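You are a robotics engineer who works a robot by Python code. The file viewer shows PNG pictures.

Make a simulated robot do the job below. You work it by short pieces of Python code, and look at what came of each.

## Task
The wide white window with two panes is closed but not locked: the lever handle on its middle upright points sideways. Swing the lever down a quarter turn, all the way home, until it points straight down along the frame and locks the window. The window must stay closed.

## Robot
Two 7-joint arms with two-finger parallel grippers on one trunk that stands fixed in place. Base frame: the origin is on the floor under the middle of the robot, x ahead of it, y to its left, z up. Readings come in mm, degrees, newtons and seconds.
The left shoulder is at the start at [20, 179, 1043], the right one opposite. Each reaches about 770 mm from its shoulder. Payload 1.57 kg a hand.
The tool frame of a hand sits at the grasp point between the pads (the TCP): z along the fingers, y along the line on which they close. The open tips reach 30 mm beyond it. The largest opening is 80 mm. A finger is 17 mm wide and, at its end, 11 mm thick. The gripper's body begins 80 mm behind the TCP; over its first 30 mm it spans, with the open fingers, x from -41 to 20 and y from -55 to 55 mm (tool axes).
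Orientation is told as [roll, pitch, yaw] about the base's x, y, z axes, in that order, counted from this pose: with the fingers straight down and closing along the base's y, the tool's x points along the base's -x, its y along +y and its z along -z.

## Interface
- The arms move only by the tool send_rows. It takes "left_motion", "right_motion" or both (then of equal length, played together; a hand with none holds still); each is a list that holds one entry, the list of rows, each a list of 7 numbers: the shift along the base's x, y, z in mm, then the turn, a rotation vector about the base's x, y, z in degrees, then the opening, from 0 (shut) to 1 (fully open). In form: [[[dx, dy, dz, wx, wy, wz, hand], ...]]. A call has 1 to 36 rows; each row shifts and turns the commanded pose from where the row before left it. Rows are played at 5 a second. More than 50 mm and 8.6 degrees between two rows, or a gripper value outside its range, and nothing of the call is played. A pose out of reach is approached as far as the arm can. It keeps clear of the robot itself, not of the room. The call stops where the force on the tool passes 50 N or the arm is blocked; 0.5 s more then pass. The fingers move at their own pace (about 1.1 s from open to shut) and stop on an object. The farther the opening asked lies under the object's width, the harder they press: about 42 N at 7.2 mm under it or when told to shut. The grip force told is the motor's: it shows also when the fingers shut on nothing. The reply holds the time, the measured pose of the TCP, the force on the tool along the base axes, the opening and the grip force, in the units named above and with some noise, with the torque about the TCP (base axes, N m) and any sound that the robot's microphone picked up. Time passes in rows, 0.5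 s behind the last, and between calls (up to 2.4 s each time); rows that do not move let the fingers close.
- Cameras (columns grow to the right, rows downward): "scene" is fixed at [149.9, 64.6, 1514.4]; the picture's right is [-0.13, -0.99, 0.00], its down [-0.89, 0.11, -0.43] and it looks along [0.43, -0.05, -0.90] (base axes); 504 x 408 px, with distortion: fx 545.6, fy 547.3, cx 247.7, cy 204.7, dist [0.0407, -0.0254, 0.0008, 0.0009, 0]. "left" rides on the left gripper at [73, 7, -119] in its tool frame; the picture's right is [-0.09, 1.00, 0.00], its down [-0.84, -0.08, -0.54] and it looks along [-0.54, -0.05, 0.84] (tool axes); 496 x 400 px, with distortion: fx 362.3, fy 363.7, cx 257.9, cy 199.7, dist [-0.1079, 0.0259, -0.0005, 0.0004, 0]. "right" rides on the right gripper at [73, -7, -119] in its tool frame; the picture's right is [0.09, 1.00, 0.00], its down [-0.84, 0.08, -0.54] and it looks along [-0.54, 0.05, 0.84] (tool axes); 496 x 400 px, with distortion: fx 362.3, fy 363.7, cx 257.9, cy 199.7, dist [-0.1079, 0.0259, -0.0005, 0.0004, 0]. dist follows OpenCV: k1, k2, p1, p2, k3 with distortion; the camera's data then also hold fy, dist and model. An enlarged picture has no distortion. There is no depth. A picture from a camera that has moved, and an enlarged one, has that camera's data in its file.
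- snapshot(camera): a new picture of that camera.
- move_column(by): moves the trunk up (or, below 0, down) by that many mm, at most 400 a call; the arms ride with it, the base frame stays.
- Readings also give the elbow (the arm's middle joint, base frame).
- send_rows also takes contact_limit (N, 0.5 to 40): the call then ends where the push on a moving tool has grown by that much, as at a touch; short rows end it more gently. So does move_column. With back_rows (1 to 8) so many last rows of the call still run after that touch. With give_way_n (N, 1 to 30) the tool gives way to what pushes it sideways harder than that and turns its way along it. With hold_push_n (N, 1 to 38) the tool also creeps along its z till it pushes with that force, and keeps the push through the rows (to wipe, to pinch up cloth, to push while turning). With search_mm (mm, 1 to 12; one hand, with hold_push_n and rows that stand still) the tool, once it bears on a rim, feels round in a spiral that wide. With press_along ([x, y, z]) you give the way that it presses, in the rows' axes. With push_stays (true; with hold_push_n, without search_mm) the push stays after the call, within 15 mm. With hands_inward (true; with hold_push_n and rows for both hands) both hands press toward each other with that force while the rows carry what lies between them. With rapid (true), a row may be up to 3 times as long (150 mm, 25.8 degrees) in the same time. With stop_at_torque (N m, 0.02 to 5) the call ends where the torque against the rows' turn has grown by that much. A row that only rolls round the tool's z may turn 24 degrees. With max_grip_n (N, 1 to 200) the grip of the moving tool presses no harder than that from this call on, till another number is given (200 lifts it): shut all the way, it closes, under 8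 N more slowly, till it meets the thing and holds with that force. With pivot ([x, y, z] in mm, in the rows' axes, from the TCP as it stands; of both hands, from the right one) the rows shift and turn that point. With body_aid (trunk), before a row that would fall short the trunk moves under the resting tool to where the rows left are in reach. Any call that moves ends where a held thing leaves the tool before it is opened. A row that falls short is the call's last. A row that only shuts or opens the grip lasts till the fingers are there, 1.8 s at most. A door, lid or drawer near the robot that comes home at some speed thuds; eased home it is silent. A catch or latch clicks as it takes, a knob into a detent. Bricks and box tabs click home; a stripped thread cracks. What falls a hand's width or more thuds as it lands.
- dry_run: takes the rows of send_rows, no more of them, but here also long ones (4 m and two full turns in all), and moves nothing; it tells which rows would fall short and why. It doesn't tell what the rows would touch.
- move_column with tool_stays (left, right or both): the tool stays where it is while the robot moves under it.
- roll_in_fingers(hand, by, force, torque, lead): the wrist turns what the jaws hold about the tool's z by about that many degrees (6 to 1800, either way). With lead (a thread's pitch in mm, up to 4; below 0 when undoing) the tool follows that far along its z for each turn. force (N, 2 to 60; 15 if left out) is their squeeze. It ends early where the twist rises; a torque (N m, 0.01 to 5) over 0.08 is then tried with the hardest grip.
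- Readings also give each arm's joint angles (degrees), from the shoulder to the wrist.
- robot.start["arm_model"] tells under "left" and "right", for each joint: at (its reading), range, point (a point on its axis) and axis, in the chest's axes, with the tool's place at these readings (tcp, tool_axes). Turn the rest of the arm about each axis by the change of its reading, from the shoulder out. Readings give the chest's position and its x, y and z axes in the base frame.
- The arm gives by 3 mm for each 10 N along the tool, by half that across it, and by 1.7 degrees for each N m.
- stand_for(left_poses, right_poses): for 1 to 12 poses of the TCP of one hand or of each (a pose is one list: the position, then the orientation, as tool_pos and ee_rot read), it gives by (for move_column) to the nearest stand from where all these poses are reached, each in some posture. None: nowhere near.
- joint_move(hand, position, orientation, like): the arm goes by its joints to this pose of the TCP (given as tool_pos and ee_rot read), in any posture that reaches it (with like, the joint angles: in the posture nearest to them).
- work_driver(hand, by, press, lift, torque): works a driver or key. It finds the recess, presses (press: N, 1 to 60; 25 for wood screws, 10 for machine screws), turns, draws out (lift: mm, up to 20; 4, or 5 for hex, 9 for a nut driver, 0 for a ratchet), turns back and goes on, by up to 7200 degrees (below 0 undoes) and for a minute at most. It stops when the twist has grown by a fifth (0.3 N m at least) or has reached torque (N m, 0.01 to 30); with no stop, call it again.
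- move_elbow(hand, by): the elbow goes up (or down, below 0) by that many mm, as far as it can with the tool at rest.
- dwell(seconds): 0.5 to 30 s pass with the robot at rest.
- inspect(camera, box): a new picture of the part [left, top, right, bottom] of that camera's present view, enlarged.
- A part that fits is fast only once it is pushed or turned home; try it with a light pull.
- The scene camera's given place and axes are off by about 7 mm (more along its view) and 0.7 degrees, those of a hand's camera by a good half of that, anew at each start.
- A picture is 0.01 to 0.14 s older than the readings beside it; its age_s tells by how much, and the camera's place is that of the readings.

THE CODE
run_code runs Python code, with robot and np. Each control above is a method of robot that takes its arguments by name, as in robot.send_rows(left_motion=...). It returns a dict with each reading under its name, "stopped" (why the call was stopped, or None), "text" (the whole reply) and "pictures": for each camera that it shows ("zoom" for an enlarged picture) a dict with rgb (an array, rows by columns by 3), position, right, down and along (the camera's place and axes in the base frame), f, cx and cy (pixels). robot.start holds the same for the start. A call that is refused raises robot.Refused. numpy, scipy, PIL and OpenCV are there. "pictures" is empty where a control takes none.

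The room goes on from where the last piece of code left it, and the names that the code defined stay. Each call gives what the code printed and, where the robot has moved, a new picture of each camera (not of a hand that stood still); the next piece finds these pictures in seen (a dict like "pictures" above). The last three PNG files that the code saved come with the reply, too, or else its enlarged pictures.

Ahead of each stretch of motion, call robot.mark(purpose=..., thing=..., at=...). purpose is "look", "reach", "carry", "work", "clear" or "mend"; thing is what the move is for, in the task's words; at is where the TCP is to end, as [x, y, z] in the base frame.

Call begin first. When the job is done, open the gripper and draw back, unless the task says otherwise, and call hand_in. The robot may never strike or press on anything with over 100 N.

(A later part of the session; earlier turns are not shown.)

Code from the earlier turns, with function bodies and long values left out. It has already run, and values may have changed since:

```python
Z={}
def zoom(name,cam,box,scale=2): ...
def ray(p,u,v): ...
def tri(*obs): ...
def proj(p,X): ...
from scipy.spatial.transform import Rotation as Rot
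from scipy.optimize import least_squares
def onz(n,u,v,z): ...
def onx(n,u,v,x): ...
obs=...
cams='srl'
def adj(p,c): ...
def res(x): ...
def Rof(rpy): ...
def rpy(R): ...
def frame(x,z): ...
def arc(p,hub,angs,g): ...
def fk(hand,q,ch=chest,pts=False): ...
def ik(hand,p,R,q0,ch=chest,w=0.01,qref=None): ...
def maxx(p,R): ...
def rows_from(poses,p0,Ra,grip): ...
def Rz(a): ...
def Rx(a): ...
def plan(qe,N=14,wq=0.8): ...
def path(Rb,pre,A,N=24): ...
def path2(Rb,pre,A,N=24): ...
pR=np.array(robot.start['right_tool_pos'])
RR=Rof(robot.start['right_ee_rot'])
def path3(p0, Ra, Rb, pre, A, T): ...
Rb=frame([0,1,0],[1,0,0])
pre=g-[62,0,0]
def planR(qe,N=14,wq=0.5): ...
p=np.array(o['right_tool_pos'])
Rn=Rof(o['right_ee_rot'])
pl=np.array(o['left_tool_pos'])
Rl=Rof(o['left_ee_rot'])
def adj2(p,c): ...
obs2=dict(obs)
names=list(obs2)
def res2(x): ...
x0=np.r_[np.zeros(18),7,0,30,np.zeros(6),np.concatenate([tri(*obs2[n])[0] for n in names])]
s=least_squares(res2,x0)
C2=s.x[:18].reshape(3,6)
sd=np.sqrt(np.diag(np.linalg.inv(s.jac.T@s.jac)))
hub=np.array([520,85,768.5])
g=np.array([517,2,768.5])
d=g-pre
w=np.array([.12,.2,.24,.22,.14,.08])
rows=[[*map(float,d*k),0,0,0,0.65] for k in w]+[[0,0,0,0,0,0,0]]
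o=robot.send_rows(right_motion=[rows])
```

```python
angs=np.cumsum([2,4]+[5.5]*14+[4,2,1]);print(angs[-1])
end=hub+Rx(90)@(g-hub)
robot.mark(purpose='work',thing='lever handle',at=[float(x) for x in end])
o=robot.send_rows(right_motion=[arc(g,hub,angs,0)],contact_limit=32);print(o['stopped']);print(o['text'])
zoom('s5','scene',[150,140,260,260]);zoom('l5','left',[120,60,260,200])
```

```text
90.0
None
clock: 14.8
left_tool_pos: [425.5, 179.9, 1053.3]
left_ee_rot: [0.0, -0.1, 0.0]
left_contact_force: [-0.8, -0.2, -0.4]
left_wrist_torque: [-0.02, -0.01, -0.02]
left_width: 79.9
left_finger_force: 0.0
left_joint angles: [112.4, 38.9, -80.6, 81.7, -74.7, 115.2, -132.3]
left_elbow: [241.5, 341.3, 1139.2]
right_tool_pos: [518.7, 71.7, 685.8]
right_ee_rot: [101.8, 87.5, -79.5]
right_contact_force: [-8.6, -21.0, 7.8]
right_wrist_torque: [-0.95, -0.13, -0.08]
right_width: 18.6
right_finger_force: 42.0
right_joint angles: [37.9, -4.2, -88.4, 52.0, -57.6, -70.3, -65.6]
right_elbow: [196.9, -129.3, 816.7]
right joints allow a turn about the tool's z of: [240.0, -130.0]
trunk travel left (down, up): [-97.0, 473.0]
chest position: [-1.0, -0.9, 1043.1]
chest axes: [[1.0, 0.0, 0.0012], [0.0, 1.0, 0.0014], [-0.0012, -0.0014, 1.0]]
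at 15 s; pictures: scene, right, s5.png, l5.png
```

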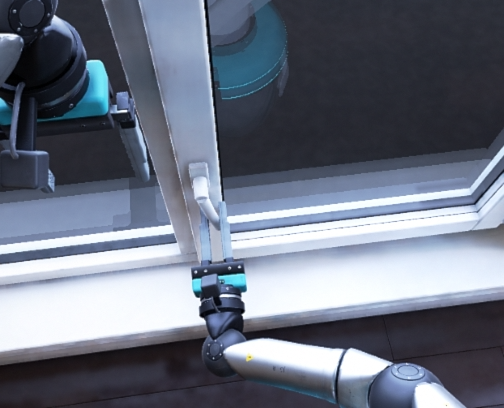

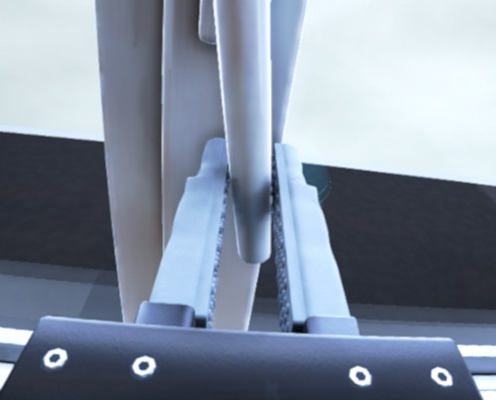

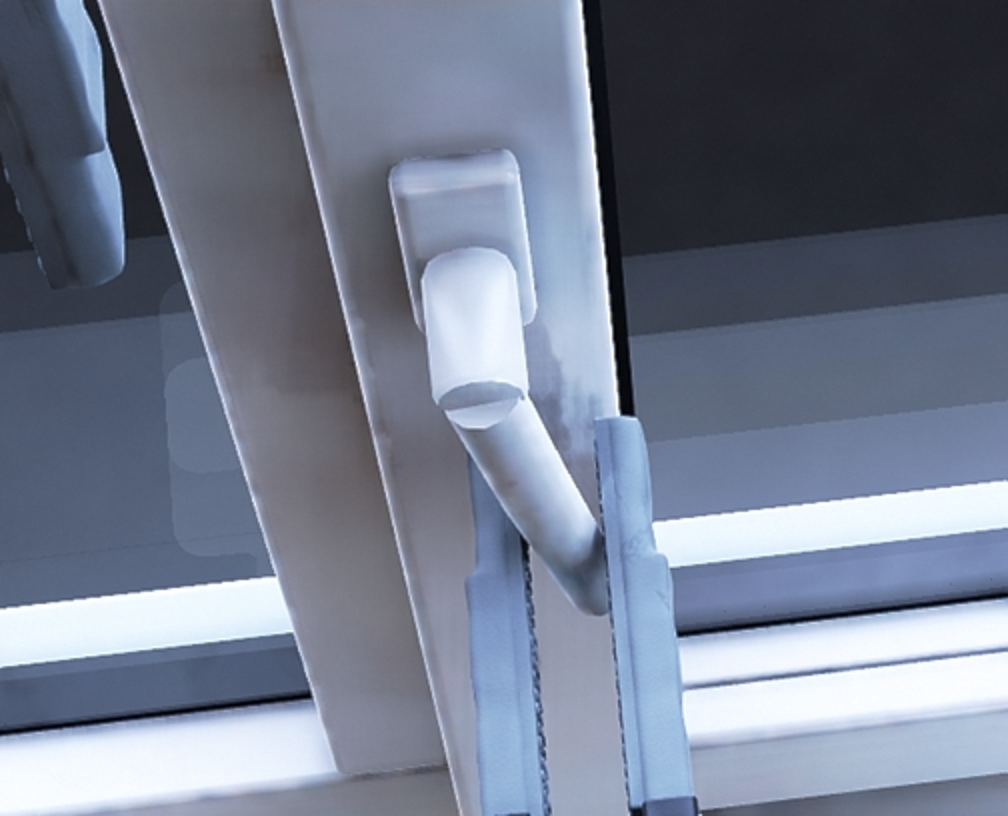

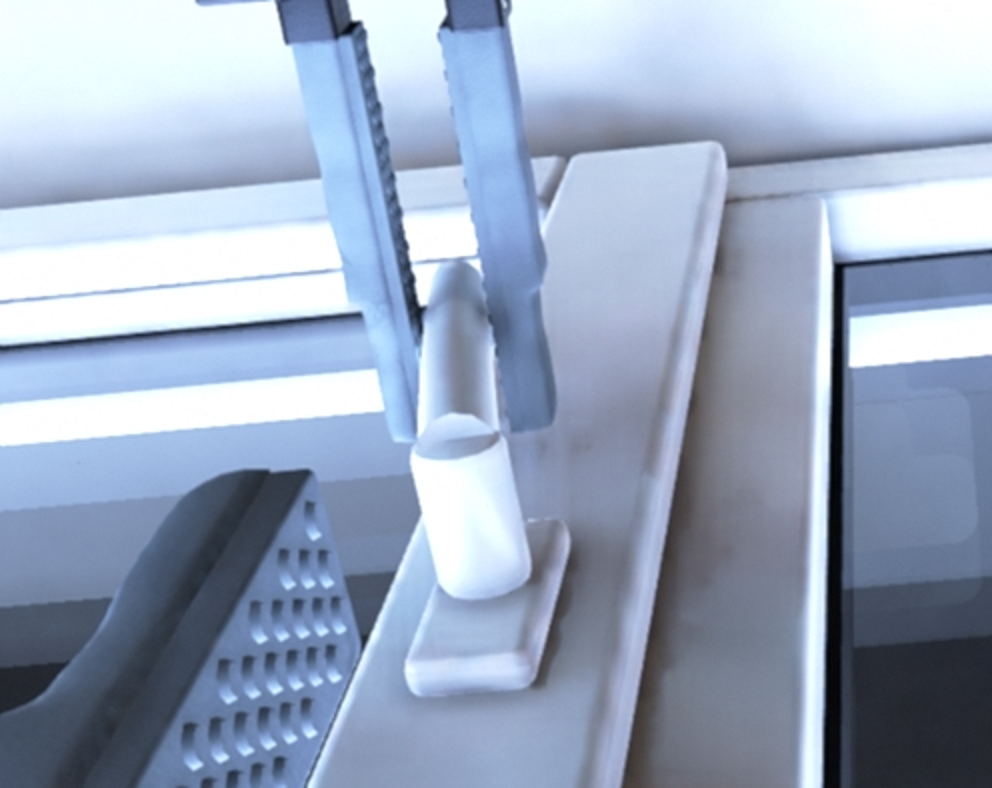

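```python
def A2(n):
    Z[n+'a']=adj2(Z[n],C2[cams.index(n[0].lower())]);return n+'a'
t,e=tri((A2('s5'),595,592),(A2('l5'),455,285));print(t,e,np.degrees(np.arctan2(hub[2]-t[2],hub[1]-t[1])))
print(tri((A2('s5'),481,403),(A2('l5'),457,440)))
print(Rot.from_matrix(Rof(o['right_ee_rot'])@(Rx(90)@Rb).T).as_rotvec(degrees=True))
for a in(76,80,84,90):
    X=hub+Rx(a)@[3,-121,0];print(a,proj(Z['s5a'],X).round(),proj(Z['l5a'],X).round())
print(robot.dry_run(right_motion=[[[0,5,0,1,0,0,0]]*7+[[-90,0,0,0,0,0,0.6]]])['text'])
```

```text
[521.7  65.4 654.4] [0.3, 0.3] 80.25290986089256
(array([519.5,  85.6, 768.1]), [0.2, 0.2])
[-2.45286332 -0.48345595 -1.29979374]
76 [634. 587.] [423. 288.]
80 [601. 593.] [454. 283.]
84 [568. 599.] [486. 279.]
90 [517. 606.] [533. 274.]
right hand would fall short: row 5, 6, 7 (row 5: the arm would meet the robot's body; short by 4.0 mm and 1.0 degrees; another posture of the arm reaches the last pose; with body_aid the robot looks for a place from which the rows are in reach)
at 15 s; pictures: scene
```

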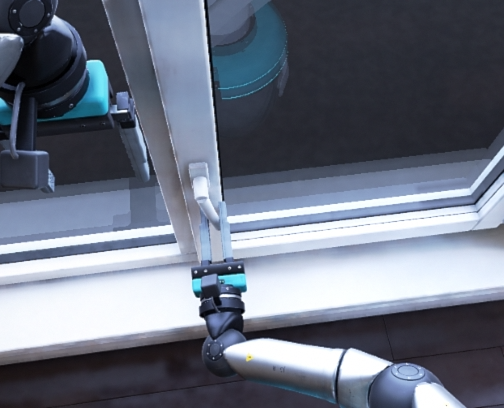

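```python
rows=[[0,3,0,1.1,0,0.7,0]]*6
print(robot.dry_run(right_motion=[rows+[[0,3,0,0.5,0,0.7,0]]*4])['text'])
robot.mark(purpose='work',thing='lever handle',at=[float(x) for x in end])
o=robot.send_rows(right_motion=[rows],contact_limit=18);print(o['stopped']);print(o['text'])
zoom('s5','scene',[150,140,260,260]);zoom('l5','left',[120,60,260,200]);A2('s5');A2('l5')
for a in(84,87,90):
    X=hub+Rx(a)@[3,-121,0];print(a,proj(Z['s5a'],X).round(),proj(Z['l5a'],X).round())
```

```text
every row is in reach
None
clock: 16.2
left_tool_pos: [425.4, 179.5, 1053.4]
left_ee_rot: [0.0, -0.1, 0.0]
left_contact_force: [0.5, -0.2, 0.7]
left_wrist_torque: [0.01, 0.03, 0.04]
left_width: 79.9
left_finger_force: 0.1
left_joint angles: [112.4, 38.9, -80.6, 81.8, -74.7, 115.1, -132.2]
left_elbow: [241.5, 341.3, 1139.2]
right_tool_pos: [517.8, 85.9, 685.3]
right_ee_rot: [-90.3, 85.9, 91.3]
right_contact_force: [-10.6, -28.2, 8.7]
right_wrist_torque: [-0.93, 0.13, -0.31]
right_width: 17.4
right_finger_force: 42.1
right_joint angles: [37.9, -4.9, -88.3, 51.1, -58.7, -67.3, -58.4]
right_elbow: [195.6, -124.2, 818.8]
right joints allow a turn about the tool's z of: [230.0, -140.0]
trunk travel left (down, up): [-97.0, 473.0]
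chest position: [-1.1, -1.4, 1043.1]
chest axes: [[1.0, 0.0, 0.0013], [0.0, 1.0, 0.002], [-0.0013, -0.002, 1.0]]
heard: thud
84 [568. 599.] [487. 279.]
87 [543. 603.] [511. 276.]
90 [517. 606.] [534. 274.]
at 16 s; pictures: scene, right, s5.png, l5.png
```

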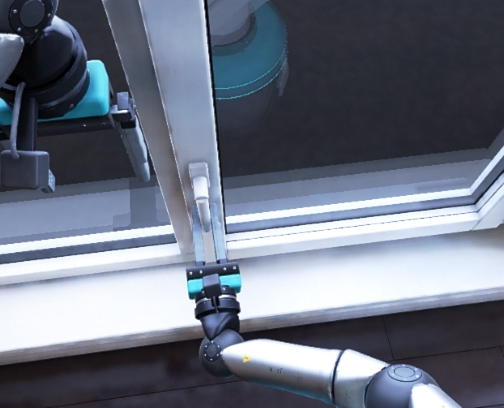

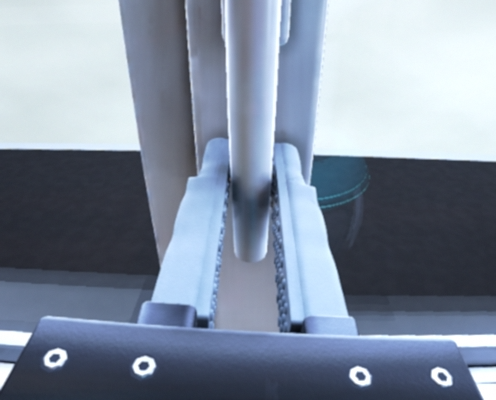

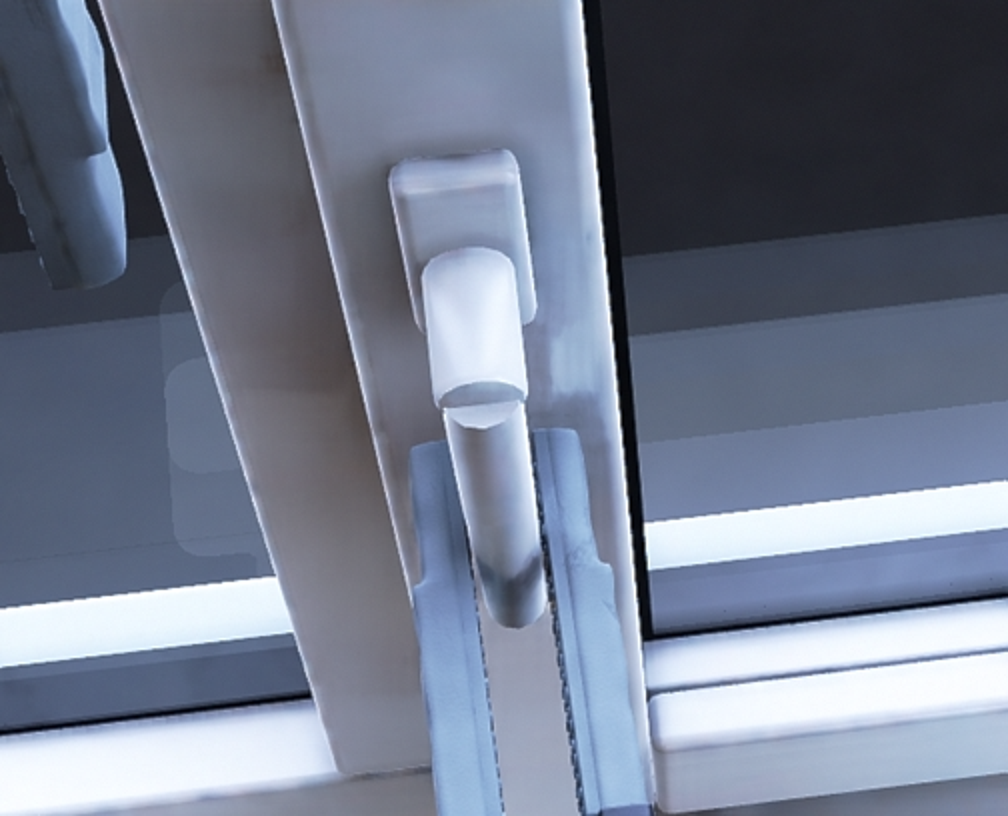

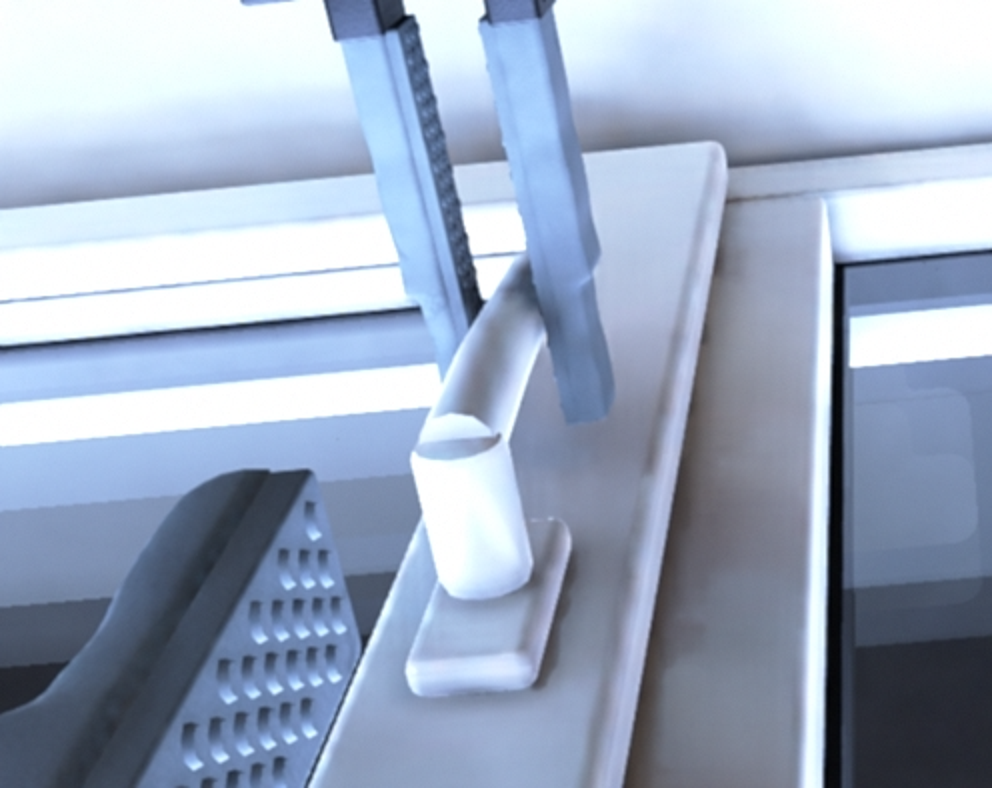

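```python
rows=[[0,-6,0,-2.2,0,0,1]]*2+[[-3,-5,0,-2.2,0,0,1]]+[[-d,0,0,0,0,0,1] for d in(6,14,22,26,22,12,5)]
print(robot.dry_run(right_motion=[rows])['text'])
robot.mark(purpose='clear',thing='lever handle',at=[407,86,685.5])
o=robot.send_rows(right_motion=[rows]);print(o['stopped']);print(o['text'])
zoom('s5','scene',[150,140,260,260]);zoom('l5','left',[120,60,260,200]);A2('s5');A2('l5')
for a in(87,90,93):
    X=hub+Rx(a)@[3,-121,0];print(a,proj(Z['s5a'],X).round(),proj(Z['l5a'],X).round())
zoom('s6','scene',[150,200,290,300])
```

```text
every row is in reach
None
clock: 18.7
left_tool_pos: [425.5, 180.4, 1051.5]
left_ee_rot: [-0.1, 0.0, 0.0]
left_contact_force: [0.1, 0.0, -0.8]
left_wrist_torque: [-0.03, 0.05, 0.02]
left_width: 79.9
left_finger_force: 0.1
left_joint angles: [112.5, 38.9, -80.6, 81.7, -74.7, 115.2, -132.3]
left_elbow: [241.5, 341.3, 1139.2]
right_tool_pos: [407.7, 86.6, 686.5]
right_ee_rot: [9.7, 89.7, -166.2]
right_contact_force: [-0.3, 0.7, -0.4]
right_wrist_torque: [0.01, 0.0, -0.02]
right_width: 79.7
right_finger_force: 0.2
right_joint angles: [30.0, 5.1, -94.7, 78.2, -61.3, -81.6, -72.9]
right_elbow: [167.1, -178.4, 787.1]
right joints allow a turn about the tool's z of: [250.0, -130.0]
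trunk travel left (down, up): [-97.0, 473.0]
chest position: [-0.0, -0.1, 1043.0]
chest axes: [[1.0, 0.0, 0.0], [0.0, 1.0, 0.0], [0.0, 0.0, 1.0]]
87 [543. 603.] [509. 274.]
90 [517. 606.] [533. 272.]
93 [492. 609.] [556. 270.]
at 19 s; pictures: scene, right, s5.png, l5.png, s6.png
```

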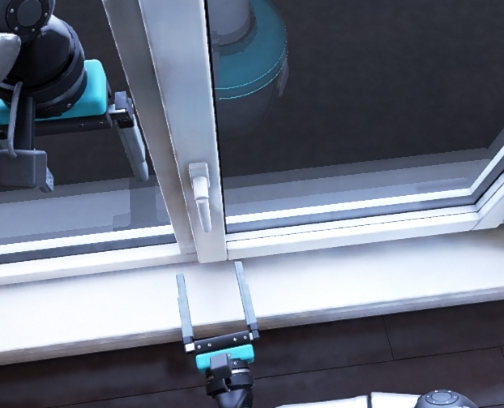

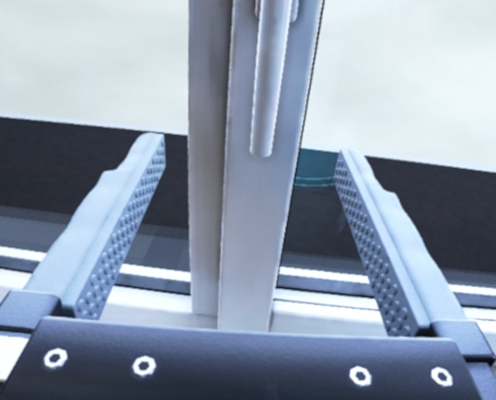

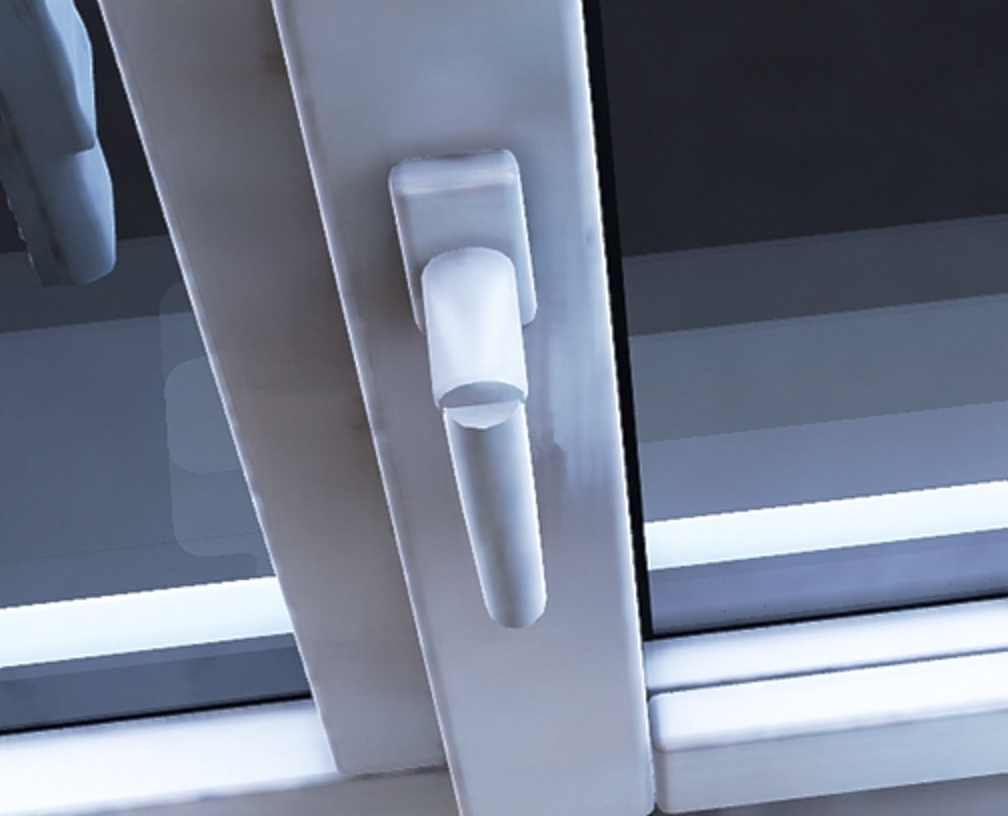

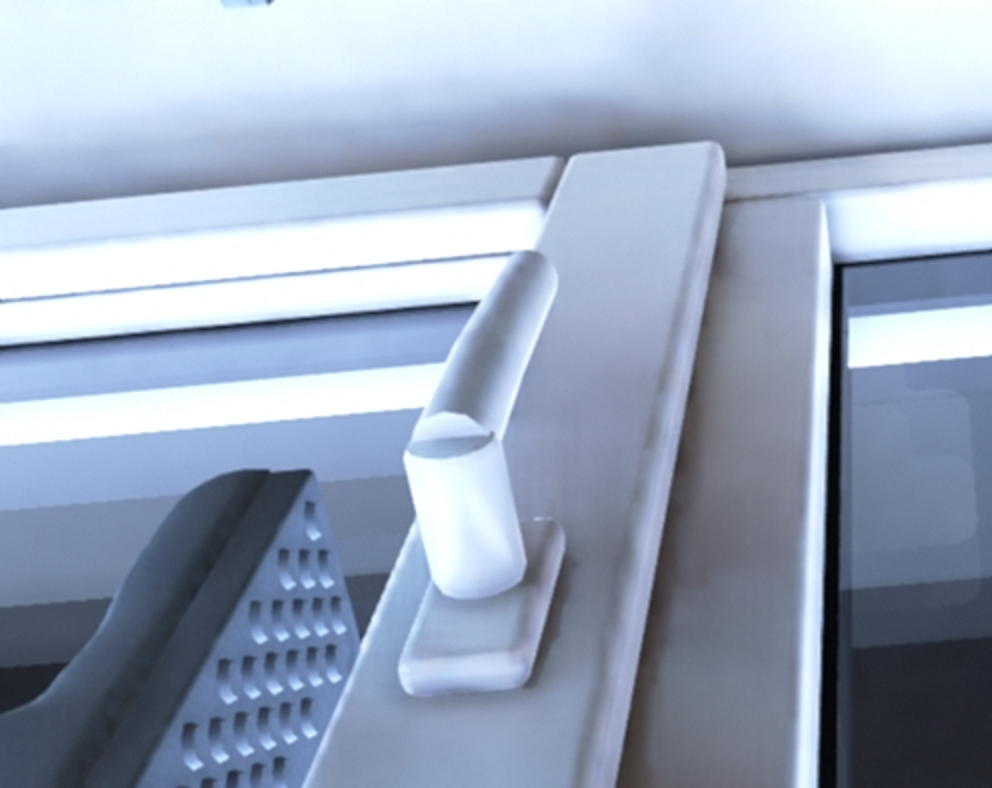

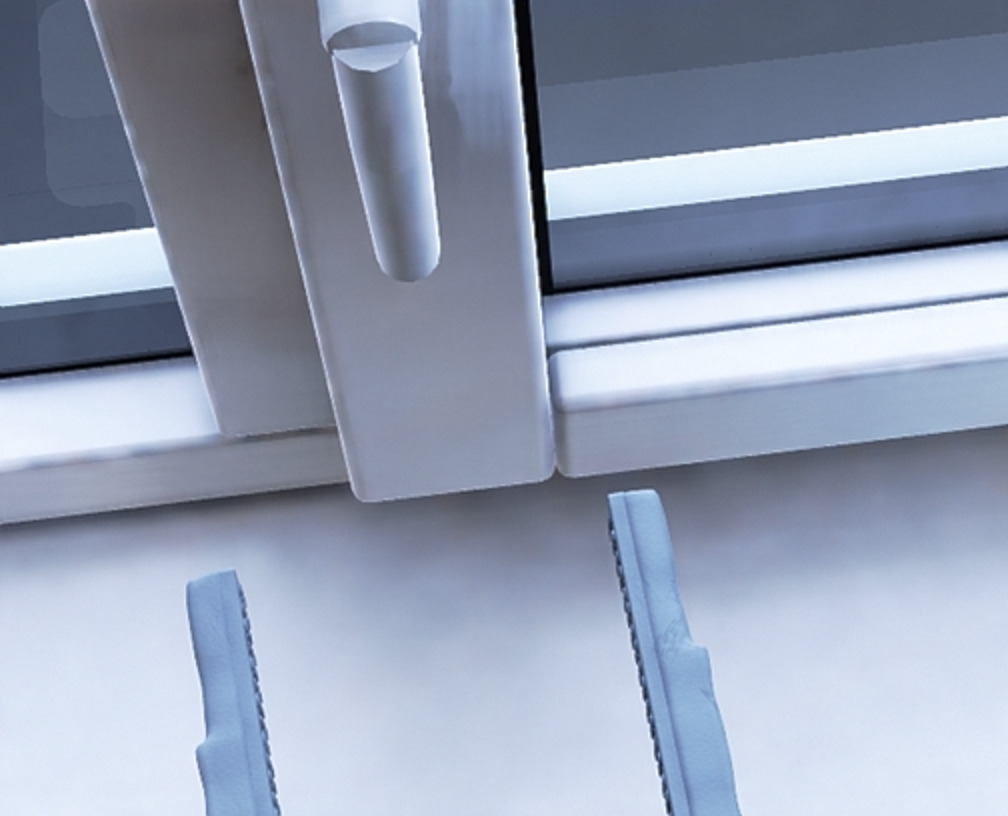

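Request:
hand_in()

```text
Handed in.
```

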